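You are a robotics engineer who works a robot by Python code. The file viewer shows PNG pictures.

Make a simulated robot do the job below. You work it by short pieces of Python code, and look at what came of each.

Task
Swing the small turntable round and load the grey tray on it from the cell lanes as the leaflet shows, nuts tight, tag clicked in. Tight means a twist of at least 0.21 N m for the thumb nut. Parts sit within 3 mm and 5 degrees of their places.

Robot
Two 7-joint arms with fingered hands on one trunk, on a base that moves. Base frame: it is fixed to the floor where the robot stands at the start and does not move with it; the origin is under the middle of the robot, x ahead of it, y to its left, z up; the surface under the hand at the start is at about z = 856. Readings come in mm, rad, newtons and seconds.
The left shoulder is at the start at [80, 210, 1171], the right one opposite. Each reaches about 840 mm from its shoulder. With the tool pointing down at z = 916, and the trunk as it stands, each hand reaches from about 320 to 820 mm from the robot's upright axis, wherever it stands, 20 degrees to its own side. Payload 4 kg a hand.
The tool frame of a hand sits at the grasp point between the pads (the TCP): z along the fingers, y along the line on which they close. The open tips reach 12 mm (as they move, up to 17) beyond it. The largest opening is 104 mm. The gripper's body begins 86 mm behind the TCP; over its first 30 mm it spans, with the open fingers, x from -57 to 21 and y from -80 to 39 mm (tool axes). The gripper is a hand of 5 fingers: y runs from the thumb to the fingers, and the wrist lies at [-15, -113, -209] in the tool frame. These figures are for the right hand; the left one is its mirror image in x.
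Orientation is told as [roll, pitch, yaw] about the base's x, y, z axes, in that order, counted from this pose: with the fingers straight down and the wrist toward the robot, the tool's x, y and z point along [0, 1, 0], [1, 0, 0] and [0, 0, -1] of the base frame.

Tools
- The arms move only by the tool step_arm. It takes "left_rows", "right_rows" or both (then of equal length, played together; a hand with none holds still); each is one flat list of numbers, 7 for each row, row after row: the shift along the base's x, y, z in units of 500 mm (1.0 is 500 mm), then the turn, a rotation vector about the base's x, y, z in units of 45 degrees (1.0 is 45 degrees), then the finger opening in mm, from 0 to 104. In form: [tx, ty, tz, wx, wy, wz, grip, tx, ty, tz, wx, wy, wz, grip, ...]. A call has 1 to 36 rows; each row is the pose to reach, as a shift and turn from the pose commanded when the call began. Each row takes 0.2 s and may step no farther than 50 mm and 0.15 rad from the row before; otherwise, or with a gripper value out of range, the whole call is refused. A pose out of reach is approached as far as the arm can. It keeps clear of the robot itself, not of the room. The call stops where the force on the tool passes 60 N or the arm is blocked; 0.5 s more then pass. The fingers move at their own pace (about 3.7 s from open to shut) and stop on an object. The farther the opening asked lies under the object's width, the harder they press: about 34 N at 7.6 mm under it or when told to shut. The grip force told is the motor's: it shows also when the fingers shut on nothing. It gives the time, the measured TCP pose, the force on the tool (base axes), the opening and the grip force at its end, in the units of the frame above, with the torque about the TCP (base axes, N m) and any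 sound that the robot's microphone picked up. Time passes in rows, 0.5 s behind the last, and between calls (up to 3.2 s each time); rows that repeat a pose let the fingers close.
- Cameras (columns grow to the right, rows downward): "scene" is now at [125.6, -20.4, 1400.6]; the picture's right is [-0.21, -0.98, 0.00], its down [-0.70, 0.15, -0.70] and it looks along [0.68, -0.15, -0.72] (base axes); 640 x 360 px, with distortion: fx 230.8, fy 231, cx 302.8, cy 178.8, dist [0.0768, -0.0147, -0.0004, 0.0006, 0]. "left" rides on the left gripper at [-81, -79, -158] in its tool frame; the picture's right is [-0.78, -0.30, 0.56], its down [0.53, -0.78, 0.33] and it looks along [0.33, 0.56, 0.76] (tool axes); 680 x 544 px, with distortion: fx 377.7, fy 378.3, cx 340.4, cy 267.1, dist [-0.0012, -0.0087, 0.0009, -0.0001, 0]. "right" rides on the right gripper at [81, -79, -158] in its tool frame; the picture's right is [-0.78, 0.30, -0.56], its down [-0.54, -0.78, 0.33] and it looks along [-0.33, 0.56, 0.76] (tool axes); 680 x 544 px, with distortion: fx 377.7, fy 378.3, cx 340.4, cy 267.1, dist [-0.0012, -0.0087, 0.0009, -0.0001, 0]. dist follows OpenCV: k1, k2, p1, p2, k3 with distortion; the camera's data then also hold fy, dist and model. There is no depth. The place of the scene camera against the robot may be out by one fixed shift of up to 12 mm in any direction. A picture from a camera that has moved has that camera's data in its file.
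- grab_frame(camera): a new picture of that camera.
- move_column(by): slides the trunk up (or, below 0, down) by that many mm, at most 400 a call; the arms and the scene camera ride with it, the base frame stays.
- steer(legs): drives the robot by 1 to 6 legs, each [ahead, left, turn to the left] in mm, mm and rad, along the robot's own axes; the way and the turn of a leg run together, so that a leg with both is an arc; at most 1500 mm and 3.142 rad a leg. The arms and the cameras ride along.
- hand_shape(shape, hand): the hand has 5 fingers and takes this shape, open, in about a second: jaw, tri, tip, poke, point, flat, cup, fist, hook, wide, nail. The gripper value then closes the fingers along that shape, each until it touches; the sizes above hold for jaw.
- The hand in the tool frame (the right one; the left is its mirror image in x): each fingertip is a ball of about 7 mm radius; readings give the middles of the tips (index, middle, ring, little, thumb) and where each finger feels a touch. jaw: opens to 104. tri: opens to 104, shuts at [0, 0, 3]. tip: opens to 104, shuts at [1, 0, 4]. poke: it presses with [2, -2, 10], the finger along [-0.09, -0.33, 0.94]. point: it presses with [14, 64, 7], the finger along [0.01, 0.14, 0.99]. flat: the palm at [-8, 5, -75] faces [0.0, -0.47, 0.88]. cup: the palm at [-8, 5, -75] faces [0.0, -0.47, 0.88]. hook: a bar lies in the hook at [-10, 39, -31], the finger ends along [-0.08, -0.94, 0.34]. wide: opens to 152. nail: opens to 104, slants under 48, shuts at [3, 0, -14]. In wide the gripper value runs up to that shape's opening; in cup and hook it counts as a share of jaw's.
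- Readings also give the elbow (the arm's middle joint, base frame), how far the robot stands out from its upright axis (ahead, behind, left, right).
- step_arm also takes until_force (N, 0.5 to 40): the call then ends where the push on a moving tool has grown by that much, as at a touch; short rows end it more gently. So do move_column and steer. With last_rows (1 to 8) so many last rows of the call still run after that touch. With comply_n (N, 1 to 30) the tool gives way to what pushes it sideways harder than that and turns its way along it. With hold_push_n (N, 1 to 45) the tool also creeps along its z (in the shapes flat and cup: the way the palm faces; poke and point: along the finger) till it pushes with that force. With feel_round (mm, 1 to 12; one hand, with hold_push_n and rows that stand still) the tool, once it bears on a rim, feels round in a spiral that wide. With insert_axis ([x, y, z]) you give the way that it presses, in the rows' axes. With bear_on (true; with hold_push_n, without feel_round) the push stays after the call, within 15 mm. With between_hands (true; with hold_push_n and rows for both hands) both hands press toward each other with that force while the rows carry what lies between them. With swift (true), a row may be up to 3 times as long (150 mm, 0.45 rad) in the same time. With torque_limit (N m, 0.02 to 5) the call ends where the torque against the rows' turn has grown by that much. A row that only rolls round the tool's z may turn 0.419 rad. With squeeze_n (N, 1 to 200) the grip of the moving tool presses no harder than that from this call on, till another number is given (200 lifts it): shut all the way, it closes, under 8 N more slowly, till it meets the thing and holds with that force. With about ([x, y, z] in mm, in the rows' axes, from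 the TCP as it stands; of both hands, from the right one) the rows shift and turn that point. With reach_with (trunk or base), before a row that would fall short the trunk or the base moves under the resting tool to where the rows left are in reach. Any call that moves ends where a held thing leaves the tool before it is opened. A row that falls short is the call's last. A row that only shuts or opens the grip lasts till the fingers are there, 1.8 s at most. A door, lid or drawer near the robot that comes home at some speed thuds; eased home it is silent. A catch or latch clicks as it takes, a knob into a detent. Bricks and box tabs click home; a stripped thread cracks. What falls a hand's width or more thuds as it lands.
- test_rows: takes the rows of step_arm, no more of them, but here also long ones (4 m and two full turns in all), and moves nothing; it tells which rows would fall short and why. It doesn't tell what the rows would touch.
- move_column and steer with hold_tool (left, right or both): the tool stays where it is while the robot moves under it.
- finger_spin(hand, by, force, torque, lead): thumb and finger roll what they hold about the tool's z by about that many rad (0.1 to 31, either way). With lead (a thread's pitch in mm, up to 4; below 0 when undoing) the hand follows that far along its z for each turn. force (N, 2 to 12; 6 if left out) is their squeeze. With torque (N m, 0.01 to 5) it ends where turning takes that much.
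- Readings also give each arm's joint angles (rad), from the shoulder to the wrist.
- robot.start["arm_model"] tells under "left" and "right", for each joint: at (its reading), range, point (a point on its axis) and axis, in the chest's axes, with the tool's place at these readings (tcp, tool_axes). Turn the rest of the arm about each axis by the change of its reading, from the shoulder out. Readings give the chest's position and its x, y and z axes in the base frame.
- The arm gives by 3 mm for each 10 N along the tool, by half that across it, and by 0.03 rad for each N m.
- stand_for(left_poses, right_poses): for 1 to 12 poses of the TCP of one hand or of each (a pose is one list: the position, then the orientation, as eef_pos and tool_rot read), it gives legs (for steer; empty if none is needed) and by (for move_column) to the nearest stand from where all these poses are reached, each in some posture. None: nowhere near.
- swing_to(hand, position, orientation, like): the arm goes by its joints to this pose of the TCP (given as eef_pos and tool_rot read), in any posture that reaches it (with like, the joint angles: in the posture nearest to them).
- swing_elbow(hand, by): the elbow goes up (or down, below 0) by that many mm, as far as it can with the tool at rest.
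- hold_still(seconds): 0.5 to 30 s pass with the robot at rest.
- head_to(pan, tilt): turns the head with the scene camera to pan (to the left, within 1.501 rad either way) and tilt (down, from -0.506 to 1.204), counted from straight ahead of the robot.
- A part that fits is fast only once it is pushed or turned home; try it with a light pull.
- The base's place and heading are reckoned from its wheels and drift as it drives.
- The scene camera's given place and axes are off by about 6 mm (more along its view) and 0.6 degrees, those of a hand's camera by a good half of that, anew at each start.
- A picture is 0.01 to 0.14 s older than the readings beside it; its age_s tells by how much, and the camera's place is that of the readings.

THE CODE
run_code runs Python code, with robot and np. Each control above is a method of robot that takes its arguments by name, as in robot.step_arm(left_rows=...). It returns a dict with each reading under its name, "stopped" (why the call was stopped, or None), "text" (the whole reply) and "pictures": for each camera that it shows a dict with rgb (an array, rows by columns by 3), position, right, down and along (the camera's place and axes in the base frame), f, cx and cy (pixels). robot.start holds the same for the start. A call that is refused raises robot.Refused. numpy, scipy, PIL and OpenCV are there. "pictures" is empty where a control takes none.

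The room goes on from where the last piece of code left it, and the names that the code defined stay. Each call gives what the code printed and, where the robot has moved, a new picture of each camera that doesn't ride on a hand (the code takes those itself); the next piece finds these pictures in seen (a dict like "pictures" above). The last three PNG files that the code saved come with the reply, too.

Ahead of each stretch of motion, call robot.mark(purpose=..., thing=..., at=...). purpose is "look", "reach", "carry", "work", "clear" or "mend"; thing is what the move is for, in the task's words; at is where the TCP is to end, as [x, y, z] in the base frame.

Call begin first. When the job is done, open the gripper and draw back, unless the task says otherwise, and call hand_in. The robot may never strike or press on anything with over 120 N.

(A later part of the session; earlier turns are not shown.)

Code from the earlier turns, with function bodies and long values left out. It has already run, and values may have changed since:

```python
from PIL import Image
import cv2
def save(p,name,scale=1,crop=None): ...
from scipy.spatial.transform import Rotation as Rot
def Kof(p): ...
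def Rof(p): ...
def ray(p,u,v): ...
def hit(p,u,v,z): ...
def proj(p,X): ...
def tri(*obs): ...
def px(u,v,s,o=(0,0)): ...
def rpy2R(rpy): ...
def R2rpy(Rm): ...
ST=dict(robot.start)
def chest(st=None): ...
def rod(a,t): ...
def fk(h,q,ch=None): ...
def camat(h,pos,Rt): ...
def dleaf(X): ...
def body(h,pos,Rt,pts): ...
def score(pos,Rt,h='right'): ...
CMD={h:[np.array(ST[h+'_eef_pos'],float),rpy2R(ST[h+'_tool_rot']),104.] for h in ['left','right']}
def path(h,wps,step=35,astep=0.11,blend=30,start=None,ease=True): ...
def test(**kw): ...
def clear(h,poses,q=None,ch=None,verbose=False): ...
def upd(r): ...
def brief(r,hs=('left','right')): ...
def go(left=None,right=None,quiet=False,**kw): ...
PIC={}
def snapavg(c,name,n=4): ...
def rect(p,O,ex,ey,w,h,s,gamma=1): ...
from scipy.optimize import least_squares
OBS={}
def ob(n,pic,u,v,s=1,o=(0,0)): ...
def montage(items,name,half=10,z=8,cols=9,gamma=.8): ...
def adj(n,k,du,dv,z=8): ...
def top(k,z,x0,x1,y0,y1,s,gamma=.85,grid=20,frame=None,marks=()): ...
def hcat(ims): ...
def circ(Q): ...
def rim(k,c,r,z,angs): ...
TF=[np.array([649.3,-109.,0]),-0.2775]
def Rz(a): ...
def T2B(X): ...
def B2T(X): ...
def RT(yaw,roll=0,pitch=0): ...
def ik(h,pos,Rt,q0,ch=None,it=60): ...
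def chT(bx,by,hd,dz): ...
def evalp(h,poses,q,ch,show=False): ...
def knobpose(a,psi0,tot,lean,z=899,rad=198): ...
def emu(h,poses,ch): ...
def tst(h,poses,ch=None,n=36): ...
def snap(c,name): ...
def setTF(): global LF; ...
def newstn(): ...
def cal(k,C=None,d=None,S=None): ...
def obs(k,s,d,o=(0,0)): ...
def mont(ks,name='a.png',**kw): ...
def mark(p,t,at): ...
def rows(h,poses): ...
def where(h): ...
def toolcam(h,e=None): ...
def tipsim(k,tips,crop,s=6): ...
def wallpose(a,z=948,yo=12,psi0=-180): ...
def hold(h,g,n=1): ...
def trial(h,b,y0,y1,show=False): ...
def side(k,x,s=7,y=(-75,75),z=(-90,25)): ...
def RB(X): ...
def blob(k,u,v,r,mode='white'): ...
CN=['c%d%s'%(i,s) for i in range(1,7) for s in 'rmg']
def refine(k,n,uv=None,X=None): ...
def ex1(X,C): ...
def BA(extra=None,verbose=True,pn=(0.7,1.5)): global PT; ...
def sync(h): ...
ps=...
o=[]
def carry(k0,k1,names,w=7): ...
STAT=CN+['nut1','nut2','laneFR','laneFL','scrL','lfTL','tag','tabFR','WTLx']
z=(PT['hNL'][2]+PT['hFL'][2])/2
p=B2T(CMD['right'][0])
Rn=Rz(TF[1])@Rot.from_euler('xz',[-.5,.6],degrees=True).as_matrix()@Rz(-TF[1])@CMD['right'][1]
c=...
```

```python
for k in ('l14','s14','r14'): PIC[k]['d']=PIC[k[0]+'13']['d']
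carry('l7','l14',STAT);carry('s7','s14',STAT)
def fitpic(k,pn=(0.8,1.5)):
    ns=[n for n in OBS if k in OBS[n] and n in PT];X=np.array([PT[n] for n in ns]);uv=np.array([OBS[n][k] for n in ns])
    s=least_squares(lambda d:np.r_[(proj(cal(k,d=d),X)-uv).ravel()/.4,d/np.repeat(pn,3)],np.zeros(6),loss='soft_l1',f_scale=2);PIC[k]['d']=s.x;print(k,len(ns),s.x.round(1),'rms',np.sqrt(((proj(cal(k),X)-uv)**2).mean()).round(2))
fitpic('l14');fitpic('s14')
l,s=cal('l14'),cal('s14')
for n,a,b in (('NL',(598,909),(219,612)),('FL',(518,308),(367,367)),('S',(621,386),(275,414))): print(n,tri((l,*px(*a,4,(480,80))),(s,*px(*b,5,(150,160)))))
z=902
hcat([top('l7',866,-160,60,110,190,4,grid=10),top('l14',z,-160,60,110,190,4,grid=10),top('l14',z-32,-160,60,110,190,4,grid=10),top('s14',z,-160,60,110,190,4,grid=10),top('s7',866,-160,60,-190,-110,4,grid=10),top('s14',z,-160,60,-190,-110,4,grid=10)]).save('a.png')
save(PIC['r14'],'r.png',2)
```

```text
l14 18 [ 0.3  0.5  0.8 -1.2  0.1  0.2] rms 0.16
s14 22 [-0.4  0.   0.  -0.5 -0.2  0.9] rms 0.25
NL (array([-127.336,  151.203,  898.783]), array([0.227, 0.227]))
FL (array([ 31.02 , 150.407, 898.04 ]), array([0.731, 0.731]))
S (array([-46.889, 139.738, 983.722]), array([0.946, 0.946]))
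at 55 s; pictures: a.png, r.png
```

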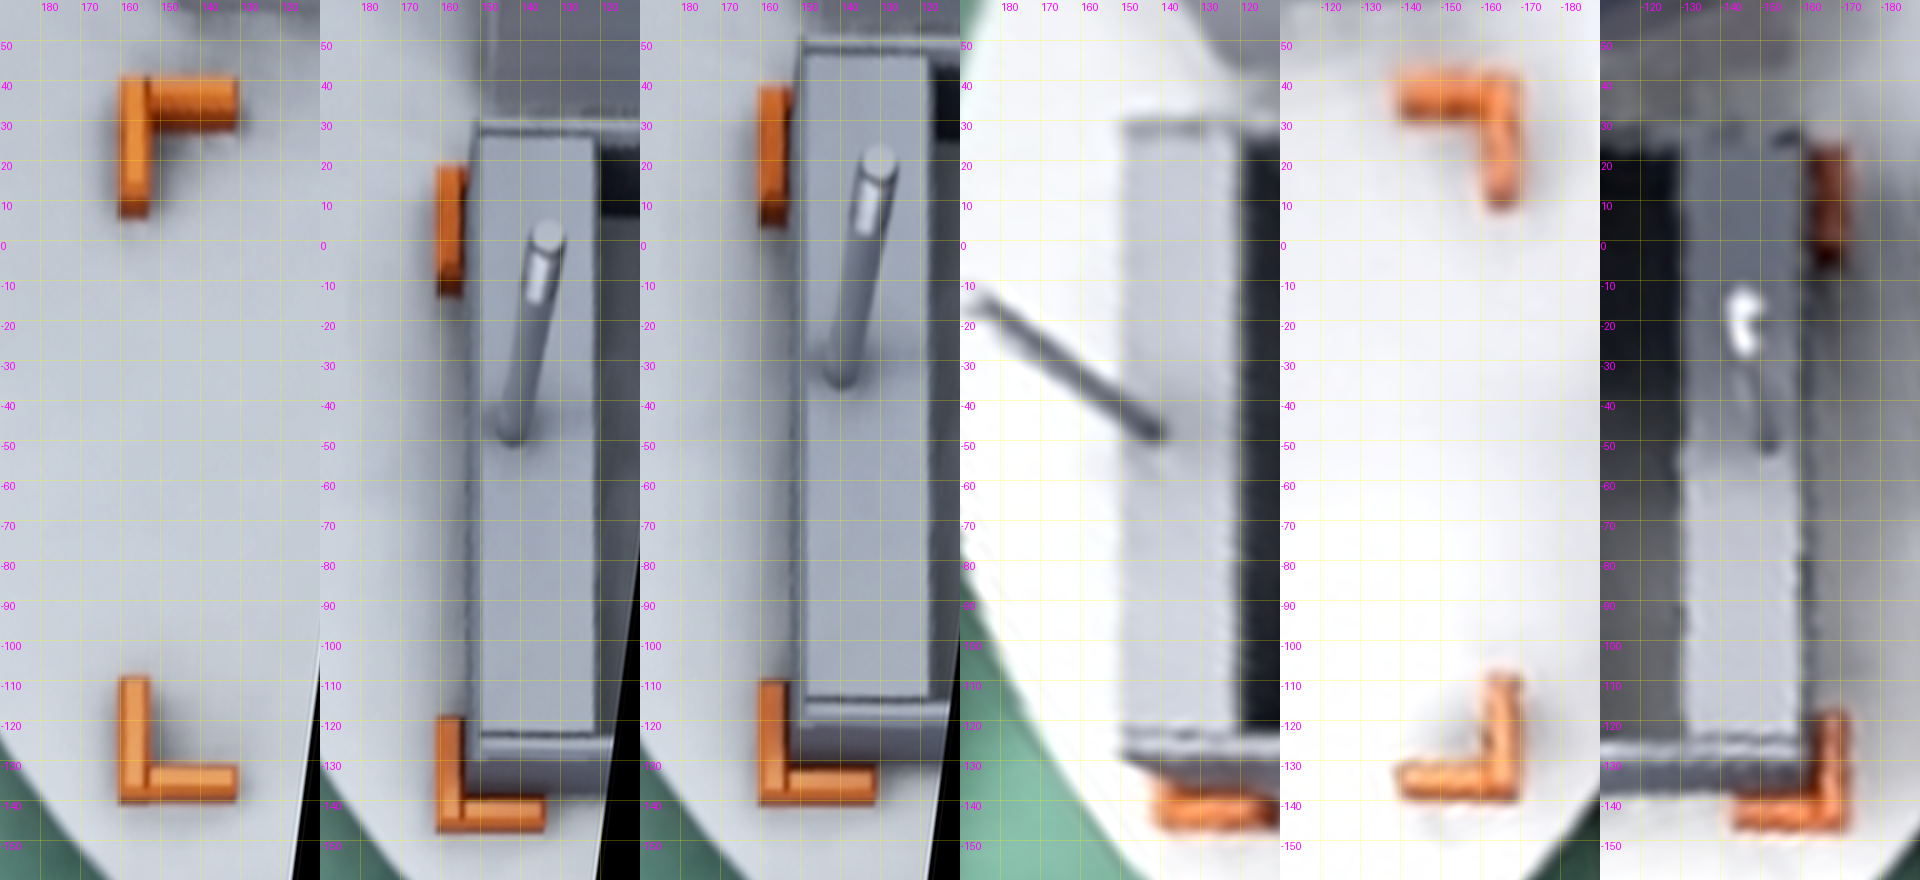

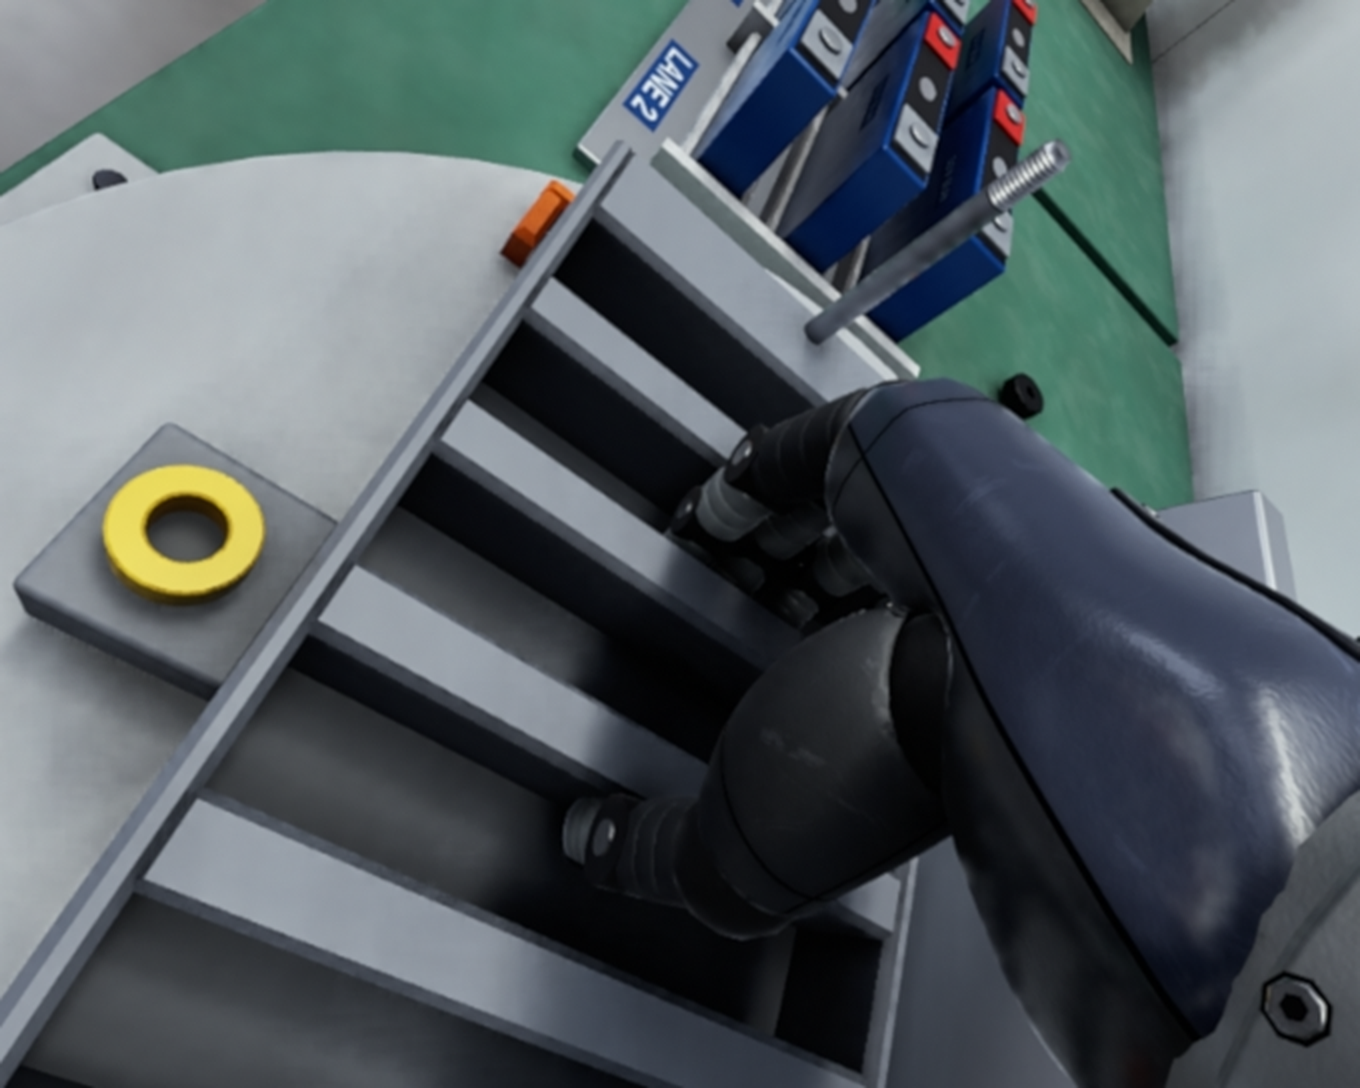

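```python
def zat(c,uv,xy):
    d=ray(c,*uv);o=c['position'];t=((np.array(xy[:2])-o[:2])@d[:2])/(d[:2]@d[:2]);return o+t*d
print('tray bottom on table',zat(cal('l4'),px(1240,182,2),PT['tNL']))
p,Rm,_=CMD['right']
r=go(right=[(p+[0,0,-z],Rm,0) for z in (2,4,5.5,7,7,7)]);where('right')
for c,n in (('scene','s15'),('left','l15')): snapavg(c,n,3)
save(PIC['l15'],'l.png',4,(480,80,680,400));save(PIC['s15'],'s.png',5,(150,160,400,360))
```

```text
tray bottom on table [ 175.203 -286.699  801.997]
t: 56.7 | right_eef_pos: [607.5, -78.0, 882.1] | right_tool_rot: [-0.004, 0.012, 1.301] | right_wrist_force: [-1.0, -3.3, -3.6] | right_mean force: [-0.72, -3.36, -4.03] | right_ft_torque: [0.01, -0.03, -0.14] | right_width: 44.0 | right_grip_force: 30.7 | right_shape: jaw | right_touch: [[5.8, 27.7, 3.7], [-10.1, 27.8, 4.4], [-27.3, 28.3, 0.4], [-42.0, 27.8, -11.4], [0.5, -33.0, 2.7]] | right_joint angles: [0.323, 1.059, -1.991, 1.44, 0.761, -0.543, 0.471] | right_elbow: [604.4, -466.5, 1209.0] | right joints allow a turn about the tool's z of: [3.142, -0.175] | robot x, y, heading: [219.5, -235.3, 0.215] | chest position: [221.7, -230.4, 1349.6]
right T pos [-50.1  19.1 882.1] rpy [-0.2  0.7 90.2] F [-0.1 -3.4 -3.6] Tq [ 0.02 -0.03 -0.14] w 44.0 gf 30.7 tips [[5.8, 32.2, 4.5], [-9.7, 32.0, 3.2], [-27.0, 33.0, 0.7], [-42.2, 32.2, -11.6], [-0.3, -35.5, 2.4]]
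at 57 s; pictures: scene, l.png, s.png
```

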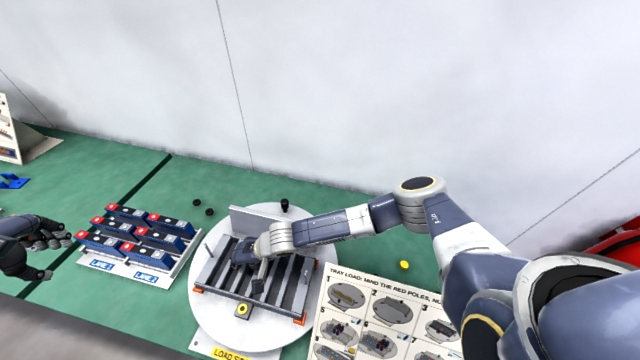

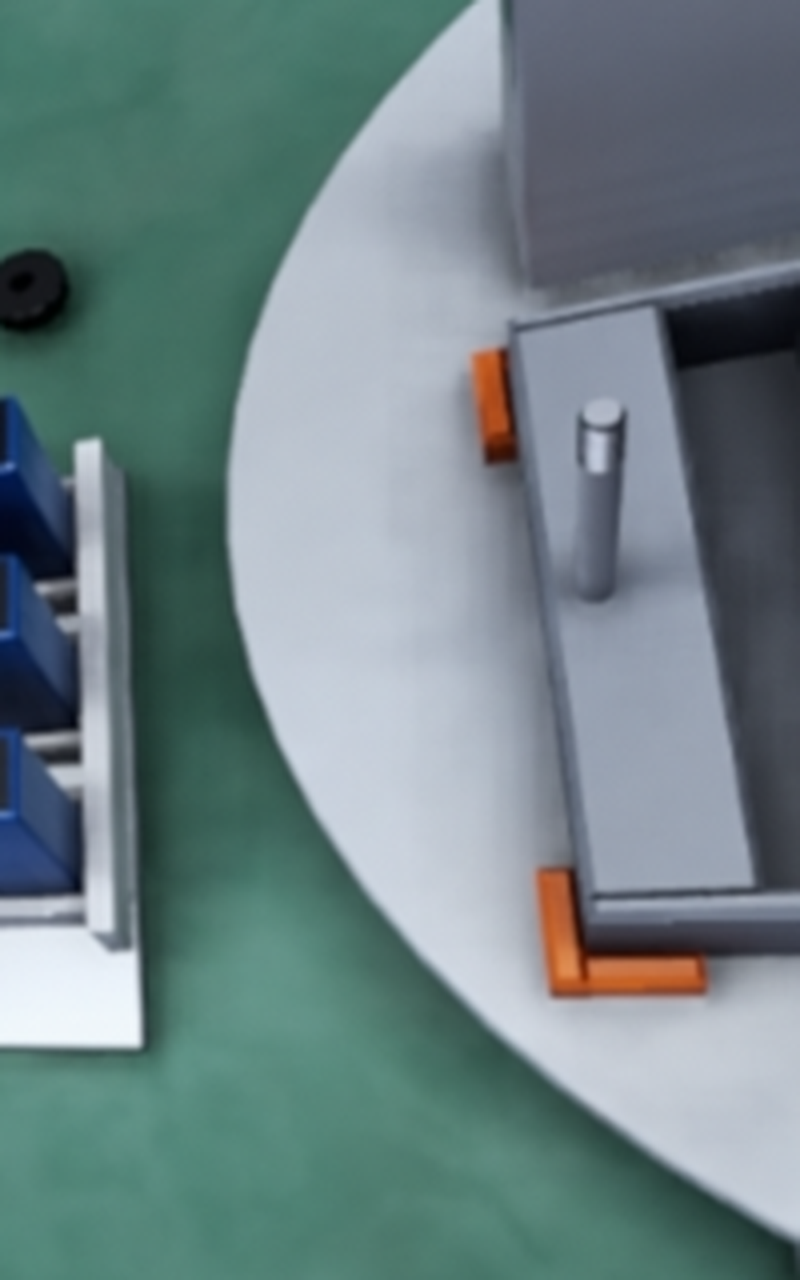

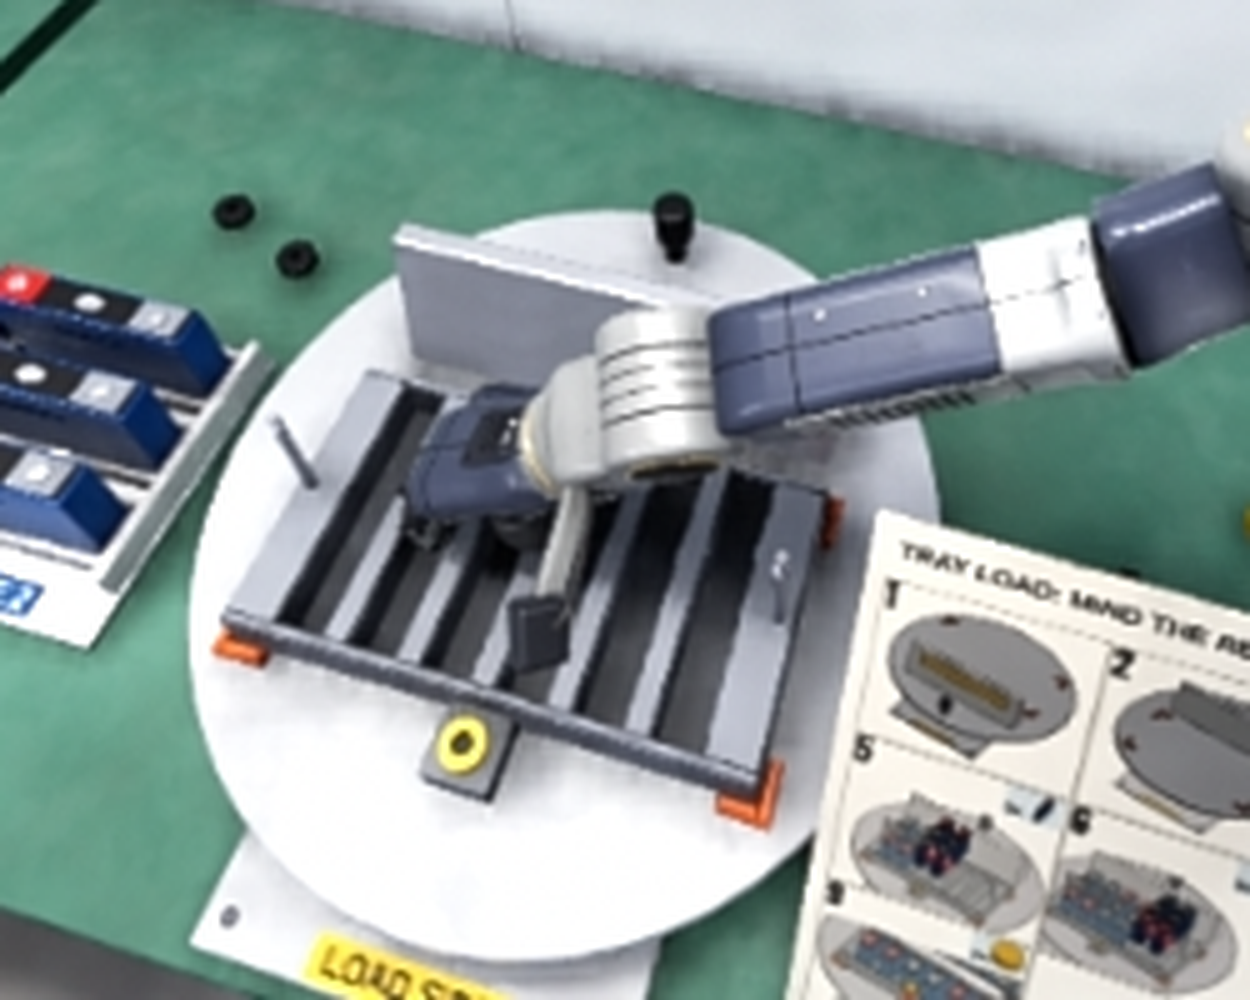

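```python
snapavg('right','r15',3);carry('l7','l15',STAT);carry('s7','s15',STAT);fitpic('l15');fitpic('s15');PIC['r15']['d']=PIC['r13']['d']
l,s=cal('l15'),cal('s15')
for n,a,b in (('NL',(590,920),(220,615)),('FL',(511,322),(368,371)),('S',(603,413),(274,420)),('Sb',(597,590),(310,482))): print(n,tri((l,*px(*a,4,(480,80))),(s,*px(*b,5,(150,160)))))
def cr(k,box,s,g=.8):
    im=Image.fromarray((255*(PIC[k]['rgb']/255.)**g).astype(np.uint8)).crop(box);return im.resize((int(im.width*s),int(im.height*s)),Image.LANCZOS)
hcat([cr(k,(280,248,330,332),9) for k in ('s7','s13','s14','s15')]).save('a.png')
hcat([top('s7',867,-160,60,-190,-110,4,grid=10)]+[top('s15',z,-160,60,-190,-110,4,grid=10) for z in (867,894,903)]+[top('l15',894,-160,60,110,190,4,grid=10),top('s15',894,-160,60,110,190,4,grid=10)]).save('b.png')
save(PIC['r15'],'r.png',2)
```

```text
l15 18 [ 0.3  0.3  0.2 -0.3  0.5  0.2] rms 0.14
s15 22 [-0.4  0.  -0.1 -0.3 -0.2  0.8] rms 0.26
NL (array([-128.26 ,  151.924,  893.658]), array([0.819, 0.819]))
FL (array([ 31.331, 151.248, 891.674]), array([0.667, 0.667]))
S (array([-48.009, 141.739, 976.753]), array([0.602, 0.602]))
Sb (array([-49.711, 142.435, 899.298]), array([0.92, 0.92]))
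at 57 s; pictures: a.png, b.png, r.png
```

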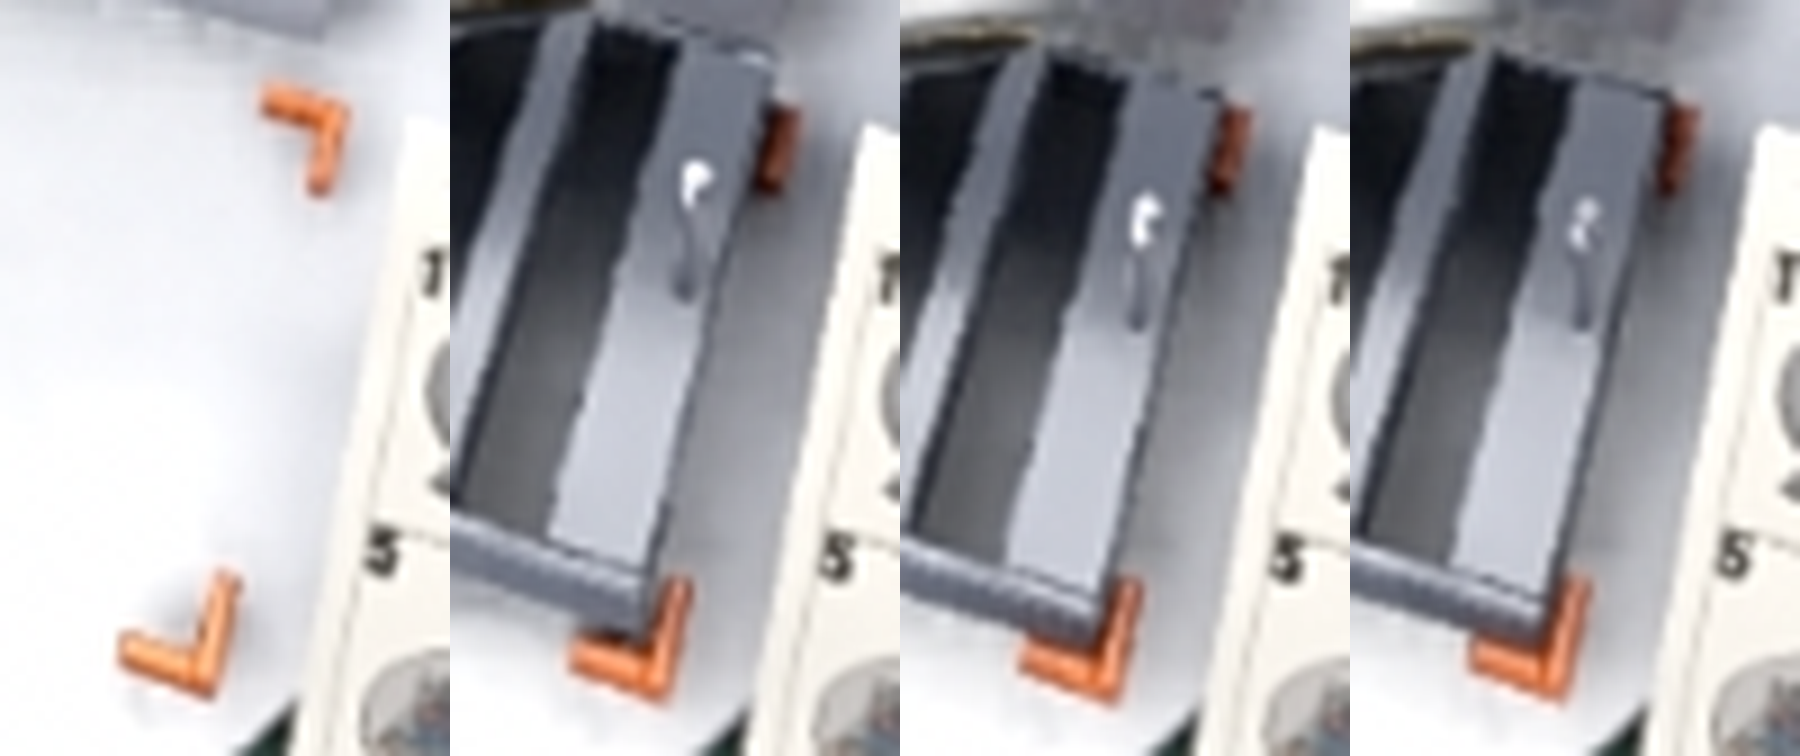

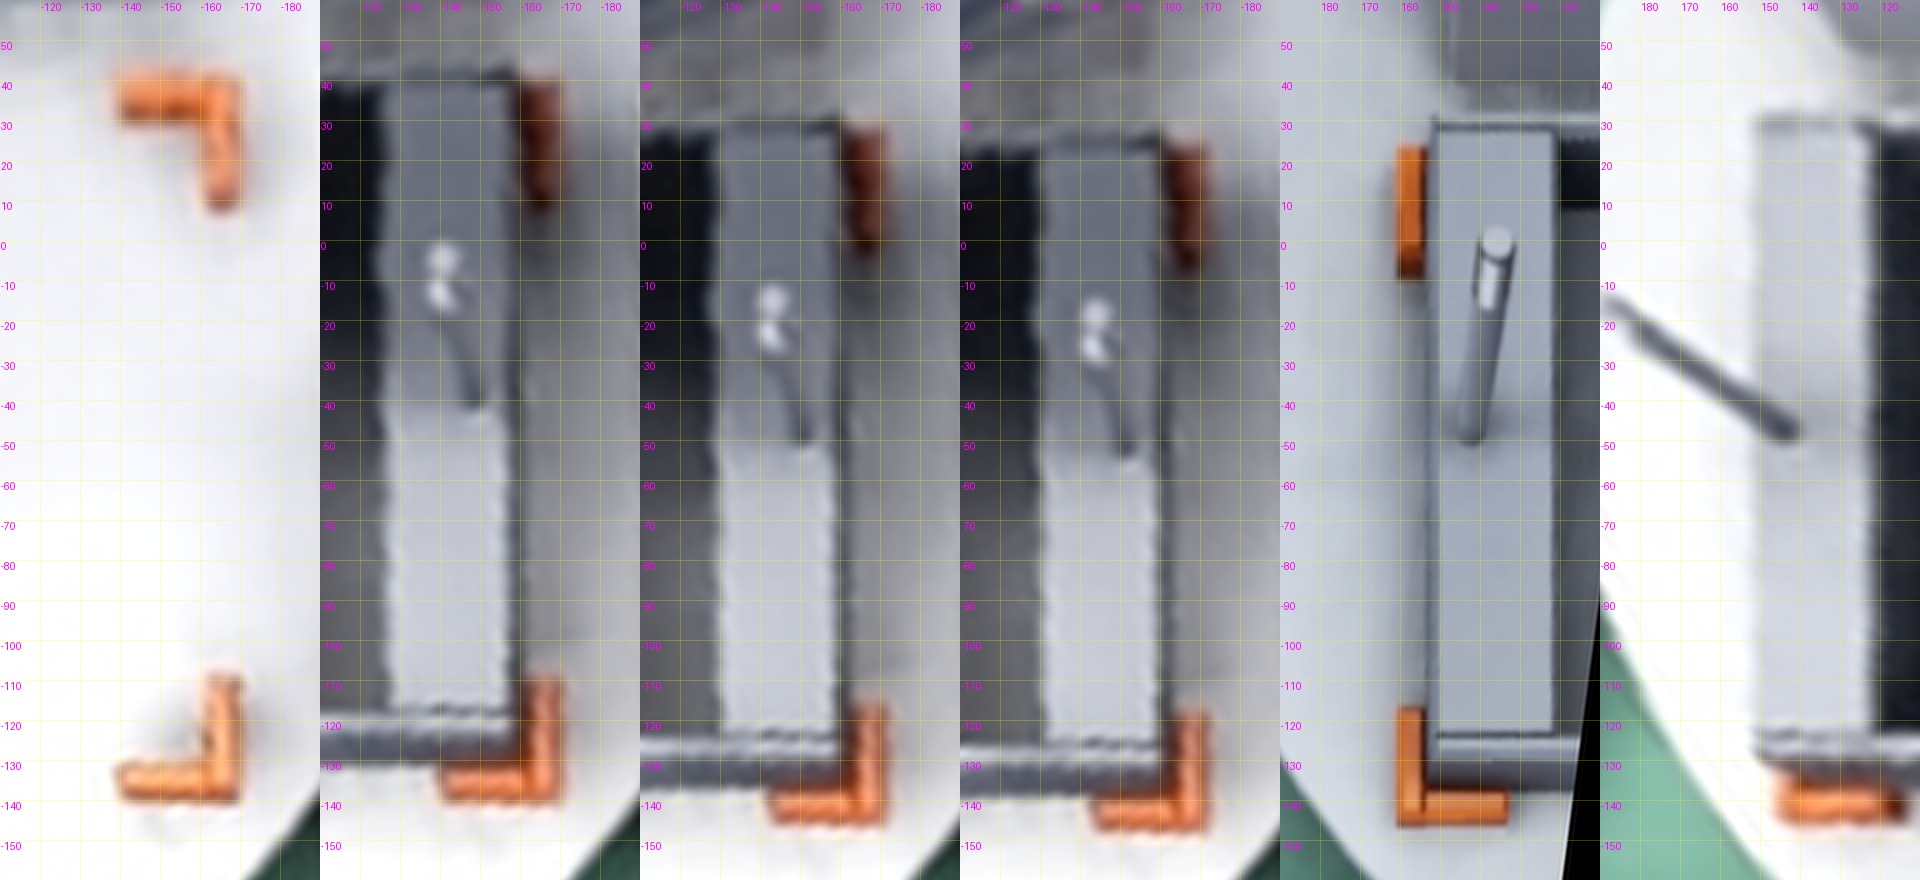

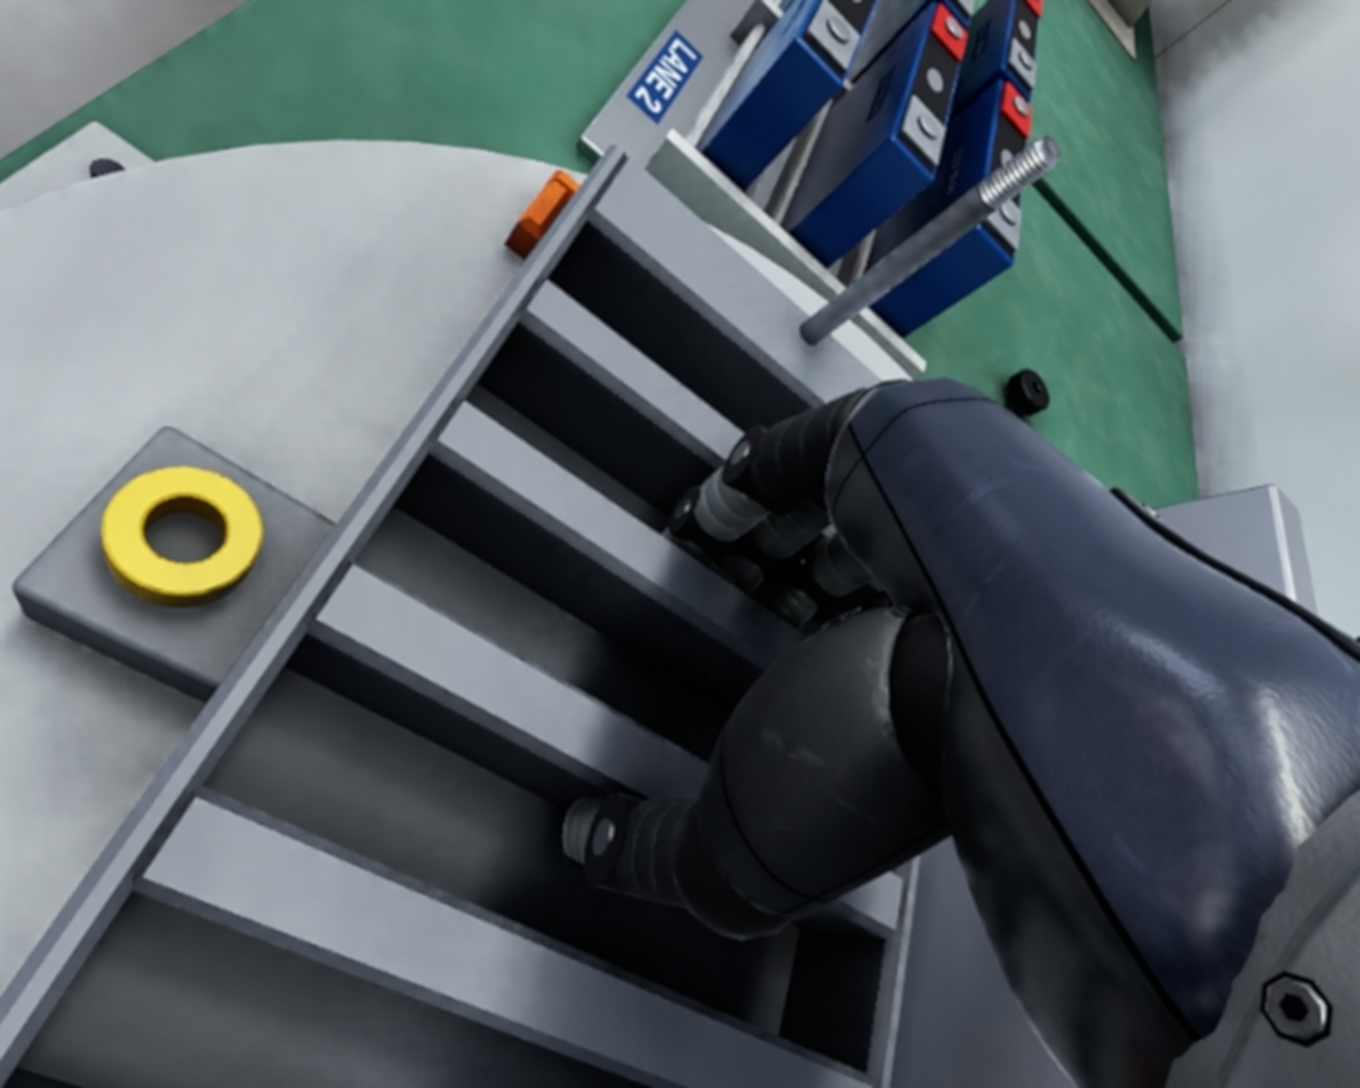

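```python
p,Rm,_=CMD['right'];W=T2B([140,-430,1190])
mark('clear','grey tray',W)
ps=[(p,Rm,70)]+path('right',[(p+[0,0,40],None,70,14),(T2B([-35,10,1140]),None,66),(W,RT(100),56)],start=[p,Rm,70],step=40,blend=60)
print(evalp('right',ps,ST['right_joint angles'],chest()));print(tst('right',ps))
r=go(right=ps);where('right')
for c,n in (('scene','s16'),('left','l16'),('right','r16')): snapavg(c,n,3)
save(PIC['l16'],'l.png',4,(480,80,680,400));save(PIC['s16'],'s.png',5,(150,160,400,360));save(PIC['r16'],'r.png',2)
```

```text
(np.float64(25.361587212069324), np.float64(3.817313700013861e-08), np.float64(0.2835169162556579), array([ 1.584,  1.514, -1.331,  1.448,  2.122, -1.658, -1.301]))
every row is in reach
t: 63.4 | right_eef_pos: [672.4, -562.6, 1189.2] | right_tool_rot: [0.001, -0.005, 1.473] | right_wrist_force: [-0.2, -0.7, -0.2] | right_ft_torque: [-0.01, -0.01, -0.02] | right_width: 56.3 | right_grip_force: 0.1 | right_shape: jaw | right_joint angles: [1.578, 1.491, -1.3, 1.449, 2.1, -1.677, -1.286] | right_elbow: [386.1, -715.8, 1320.9] | right joints allow a turn about the tool's z of: [2.967, -1.047] | robot x, y, heading: [219.5, -235.3, 0.217] | chest position: [220.2, -233.7, 1350.2]
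right T pos [ 143.  -430.1 1189.2] rpy [  0.1  -0.3 100. ] F [-0.  -0.7 -0.2] Tq [-0.01 -0.01 -0.02] w 56.3 gf 0.1 tips [[5.2, 34.2, 4.4], [-10.7, 35.7, 4.4], [-27.8, 36.4, 0.9], [-41.4, 34.9, -10.3], [-0.3, -35.5, 2.4]]
at 63 s; pictures: scene, l.png, s.png, r.png
```

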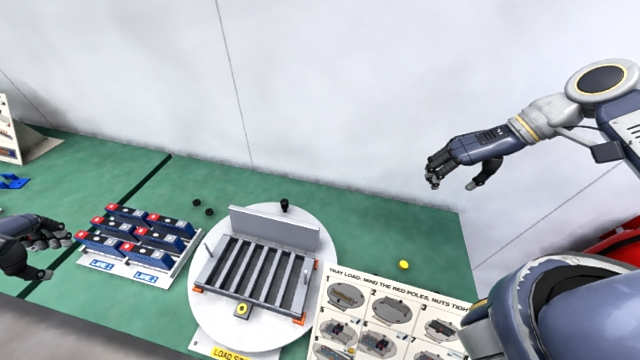

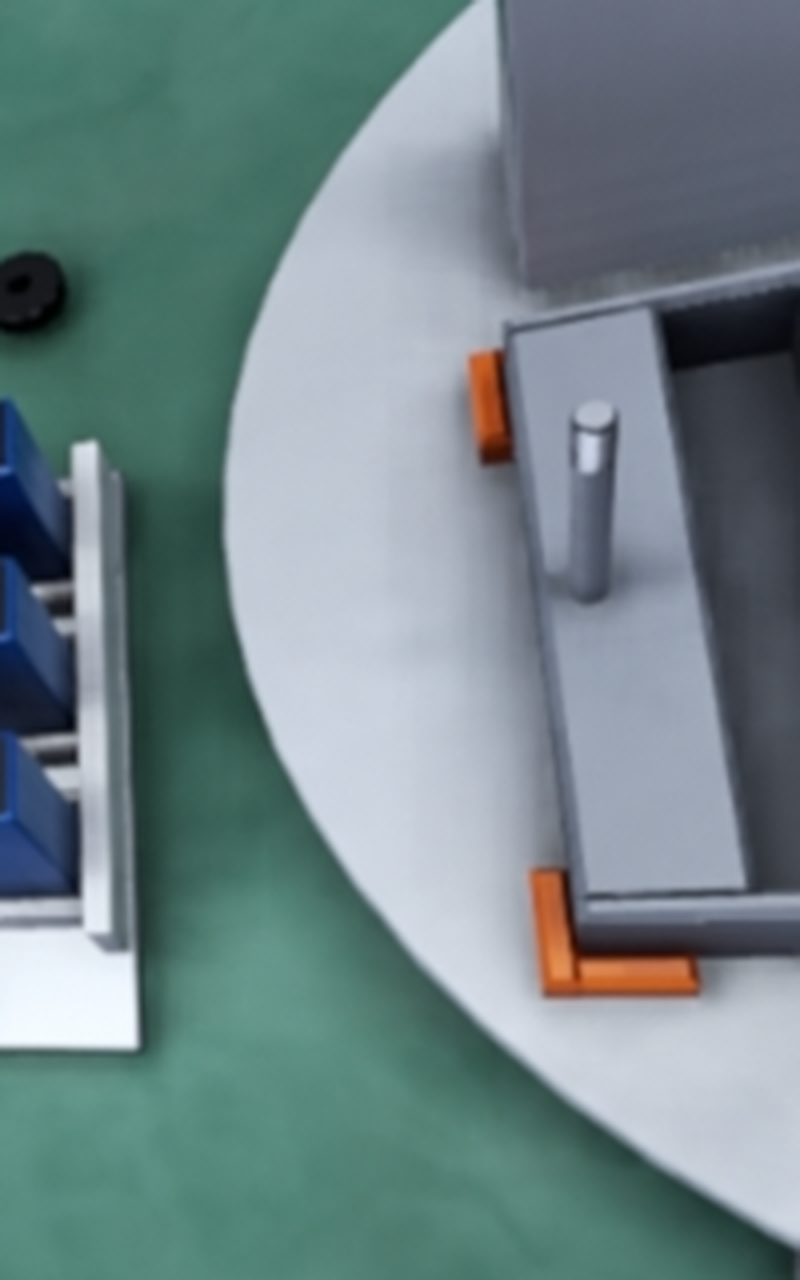

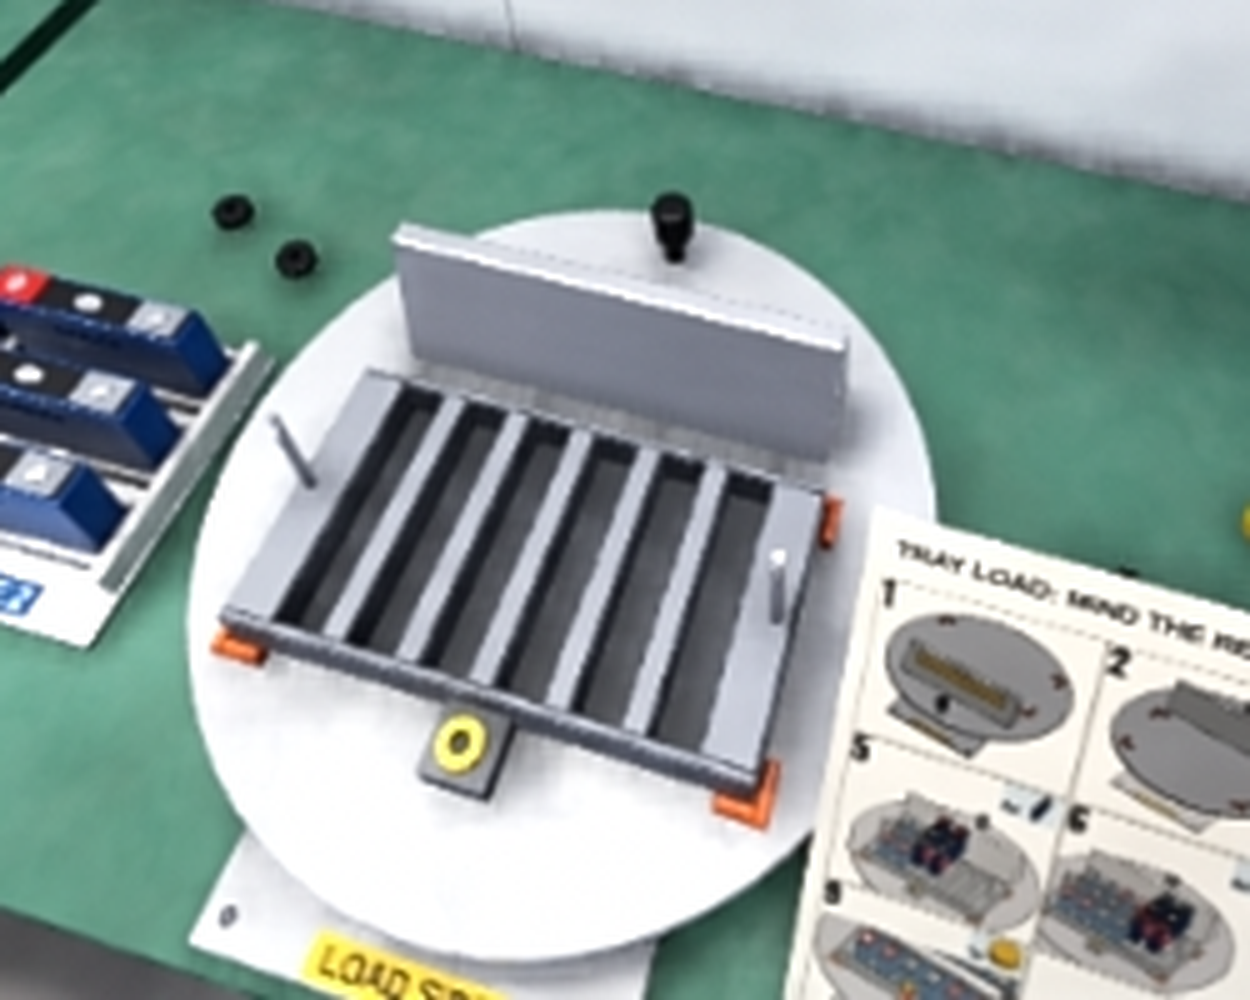

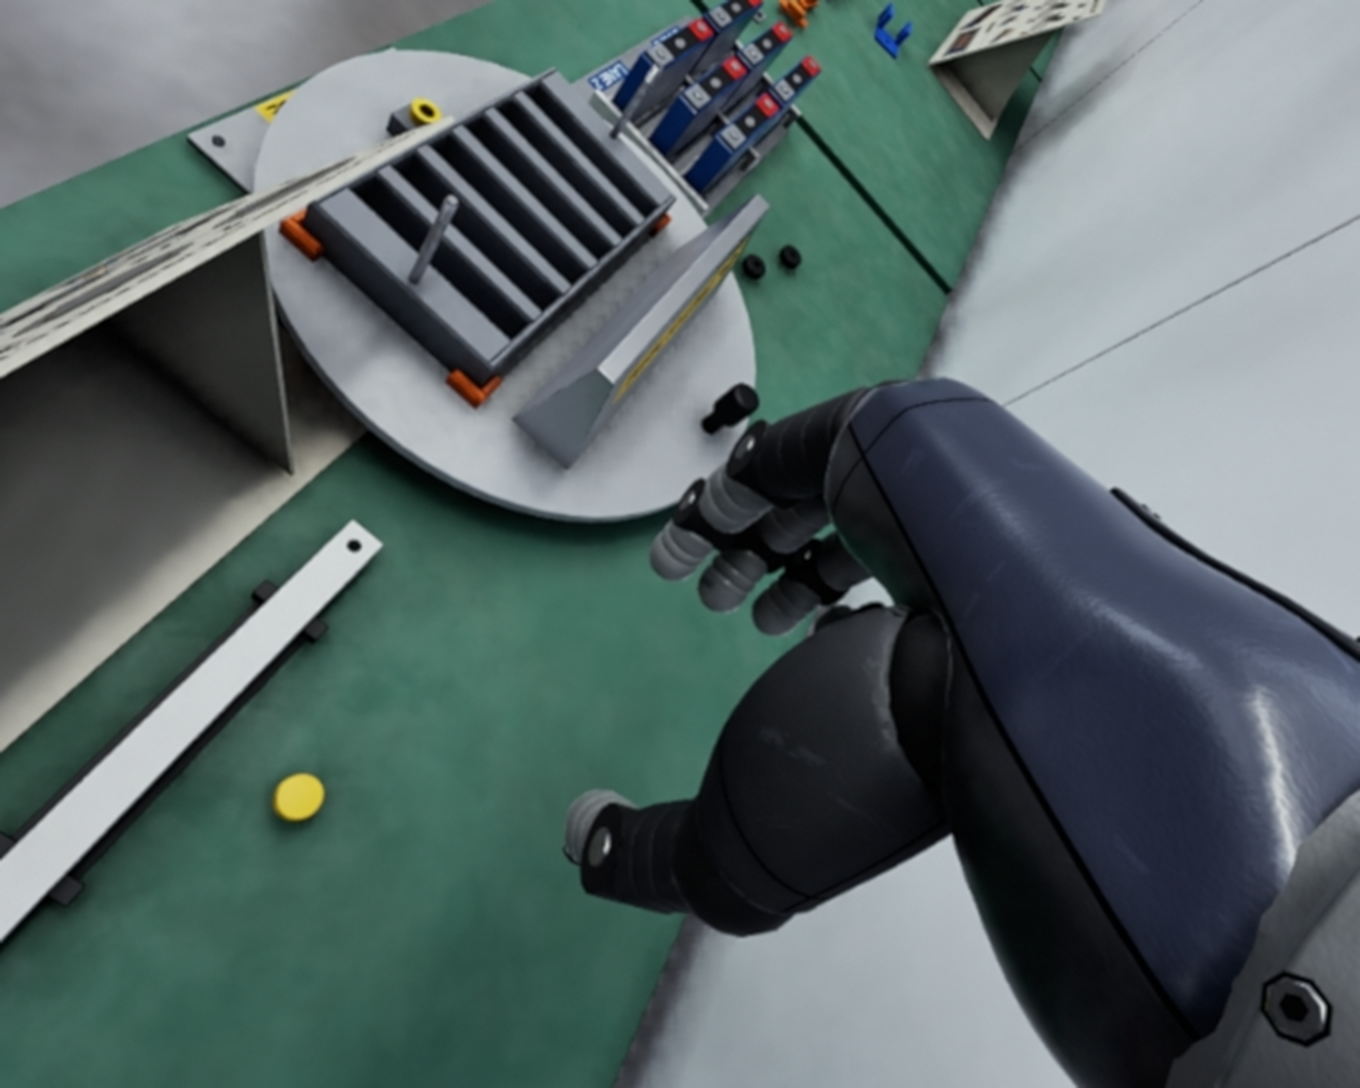

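```python
carry('l7','l16',STAT);carry('s7','s16',STAT)
obs('r16',2,dict(scrR=(218,141),tag=(299,796),nut2=(754,265),nut1=(791,255),SL=(656,70),SR=(452,200),SK=(427,110),TNL=(554,68),TFL=(675,197),TFR=(496,371),TNR=(309,204),SRb=(414,279),SLb=(615,134),WTLx=(769,206)))
obs('l16',4,dict(SL=(595,414),SLb=(589,592),TNL=(583,922),TFL=(505,322)),(480,80))
obs('s16',5,dict(SL=(273,420),SLb=(310,483),SR=(778,556),SRb=(776,619),SK=(459,742),TNL=(219,615),TFL=(367,371),TFR=(824,492),TNR=(755,777)),(150,160))
for n in list(OBS):
    for k in ('l14','s14','l15','s15'): OBS[n].pop(k,None)
BA(ex1,verbose=['SL','SR','SLb','SRb','SK','TNL','TFL','TFR','TNR','tag','nut1','nut2']+CN)
hcat([top('r16',822,-120,160,-600,-200,3),top('l16',893,-140,50,60,180,4,grid=10)]).save('a.png')
hcat([top('l6',901,-130,60,250,600,5,grid=10)]).save('b.png')
```

```text
l0 0.32 d0.4 ; l13 0.29 d0.7 hSb[-0.  -1.4]; l16 0.16 d0.5 ; l2 0.24 d0.3 ; l3 0.44 d0.6 ; l4 0.10 d0.9 ; l6 0.24 d0.9 ; l7 0.12 d0.9 ; r0 0.31 d0.5 ; r1 0.39 d0.3 ; r10 0.10 d0.6 ; r13 0.26 d0.8 ; r16 0.44 d0.7 SL[1.4 0. ] SLb[-1.4  0. ]; r2 0.43 d0.9 ; r7 0.29 d0.6 ; r9 0.19 d0.8 ; s0 0.34 d0.3 c6g[-1.7 -0.5]; s1 0.28 d0.2 ; s13 0.25 d0.1 ; s16 0.34 d0.4 ; s2 0.34 d0.3 ; s7 0.29 d0.5 
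{'scene': array([  5.1,  14.6, -12.2, -16.3,   8.7,  -0.4]), 'left': array([ 4.4, -3.2, -5.8, -0.1, -1.7,  0.1]), 'right': array([ 3.1, -0.2,  7.4,  1.4,  2.7,  0.9])} sd [1.  0.8 1.2 1.4 1.7 1.2 1.  0.8 1.1 1.4 1.2 1.3] [ 650.251 -110.034   -0.273]
nut2 [140.8 294.2 817.3]; nut1 [169.  368.3 817.1]; c4r [-84.4 401.6 905.4]; c4g [-84.6 297.6 905.2]; c4m [-84.6 349.1 901.8]; c5r [-29.4 401.6 905.4]; c5g [-30.  297.5 905.4]; c5m [-29.6 349.1 901.8]; c6r [ 25.6 401.6 905.4]; c6g [ 24.8 297.6 905.3]; c6m [ 25.3 349.1 901.7]; tag [ 125.8 -440.9  821. ]; c1r [-84.3 563.9 905.4]; c1m [-84.4 511.  901.7]; c1g [-84.7 459.5 905.3]; c2r [-29.8 564.  905.3]; c2m [-29.2 510.9 901.6]; c2g [-30.3 459.3 905.4]; c3r [ 25.9 563.5 905.4]; c3m [ 25.6 511.  901.8]; c3g [ 25.1 459.2 905.3]; SL [-46.9 141.9 977.9]; SR [ -49.3 -150.4  980.9]; SK [-149.9   -3.7  888.2]; TNL [-128.5  152.   895.2]; TFL [ 30.4 151.6 896.5]; TFR [  33.3 -157.7  893.8]; TNR [-128.1 -160.9  894.4]; SRb [ -49.5 -149.7  897.5]; SLb [-49.6 142.7 899.6]
at 63 s; pictures: a.png, b.png
```

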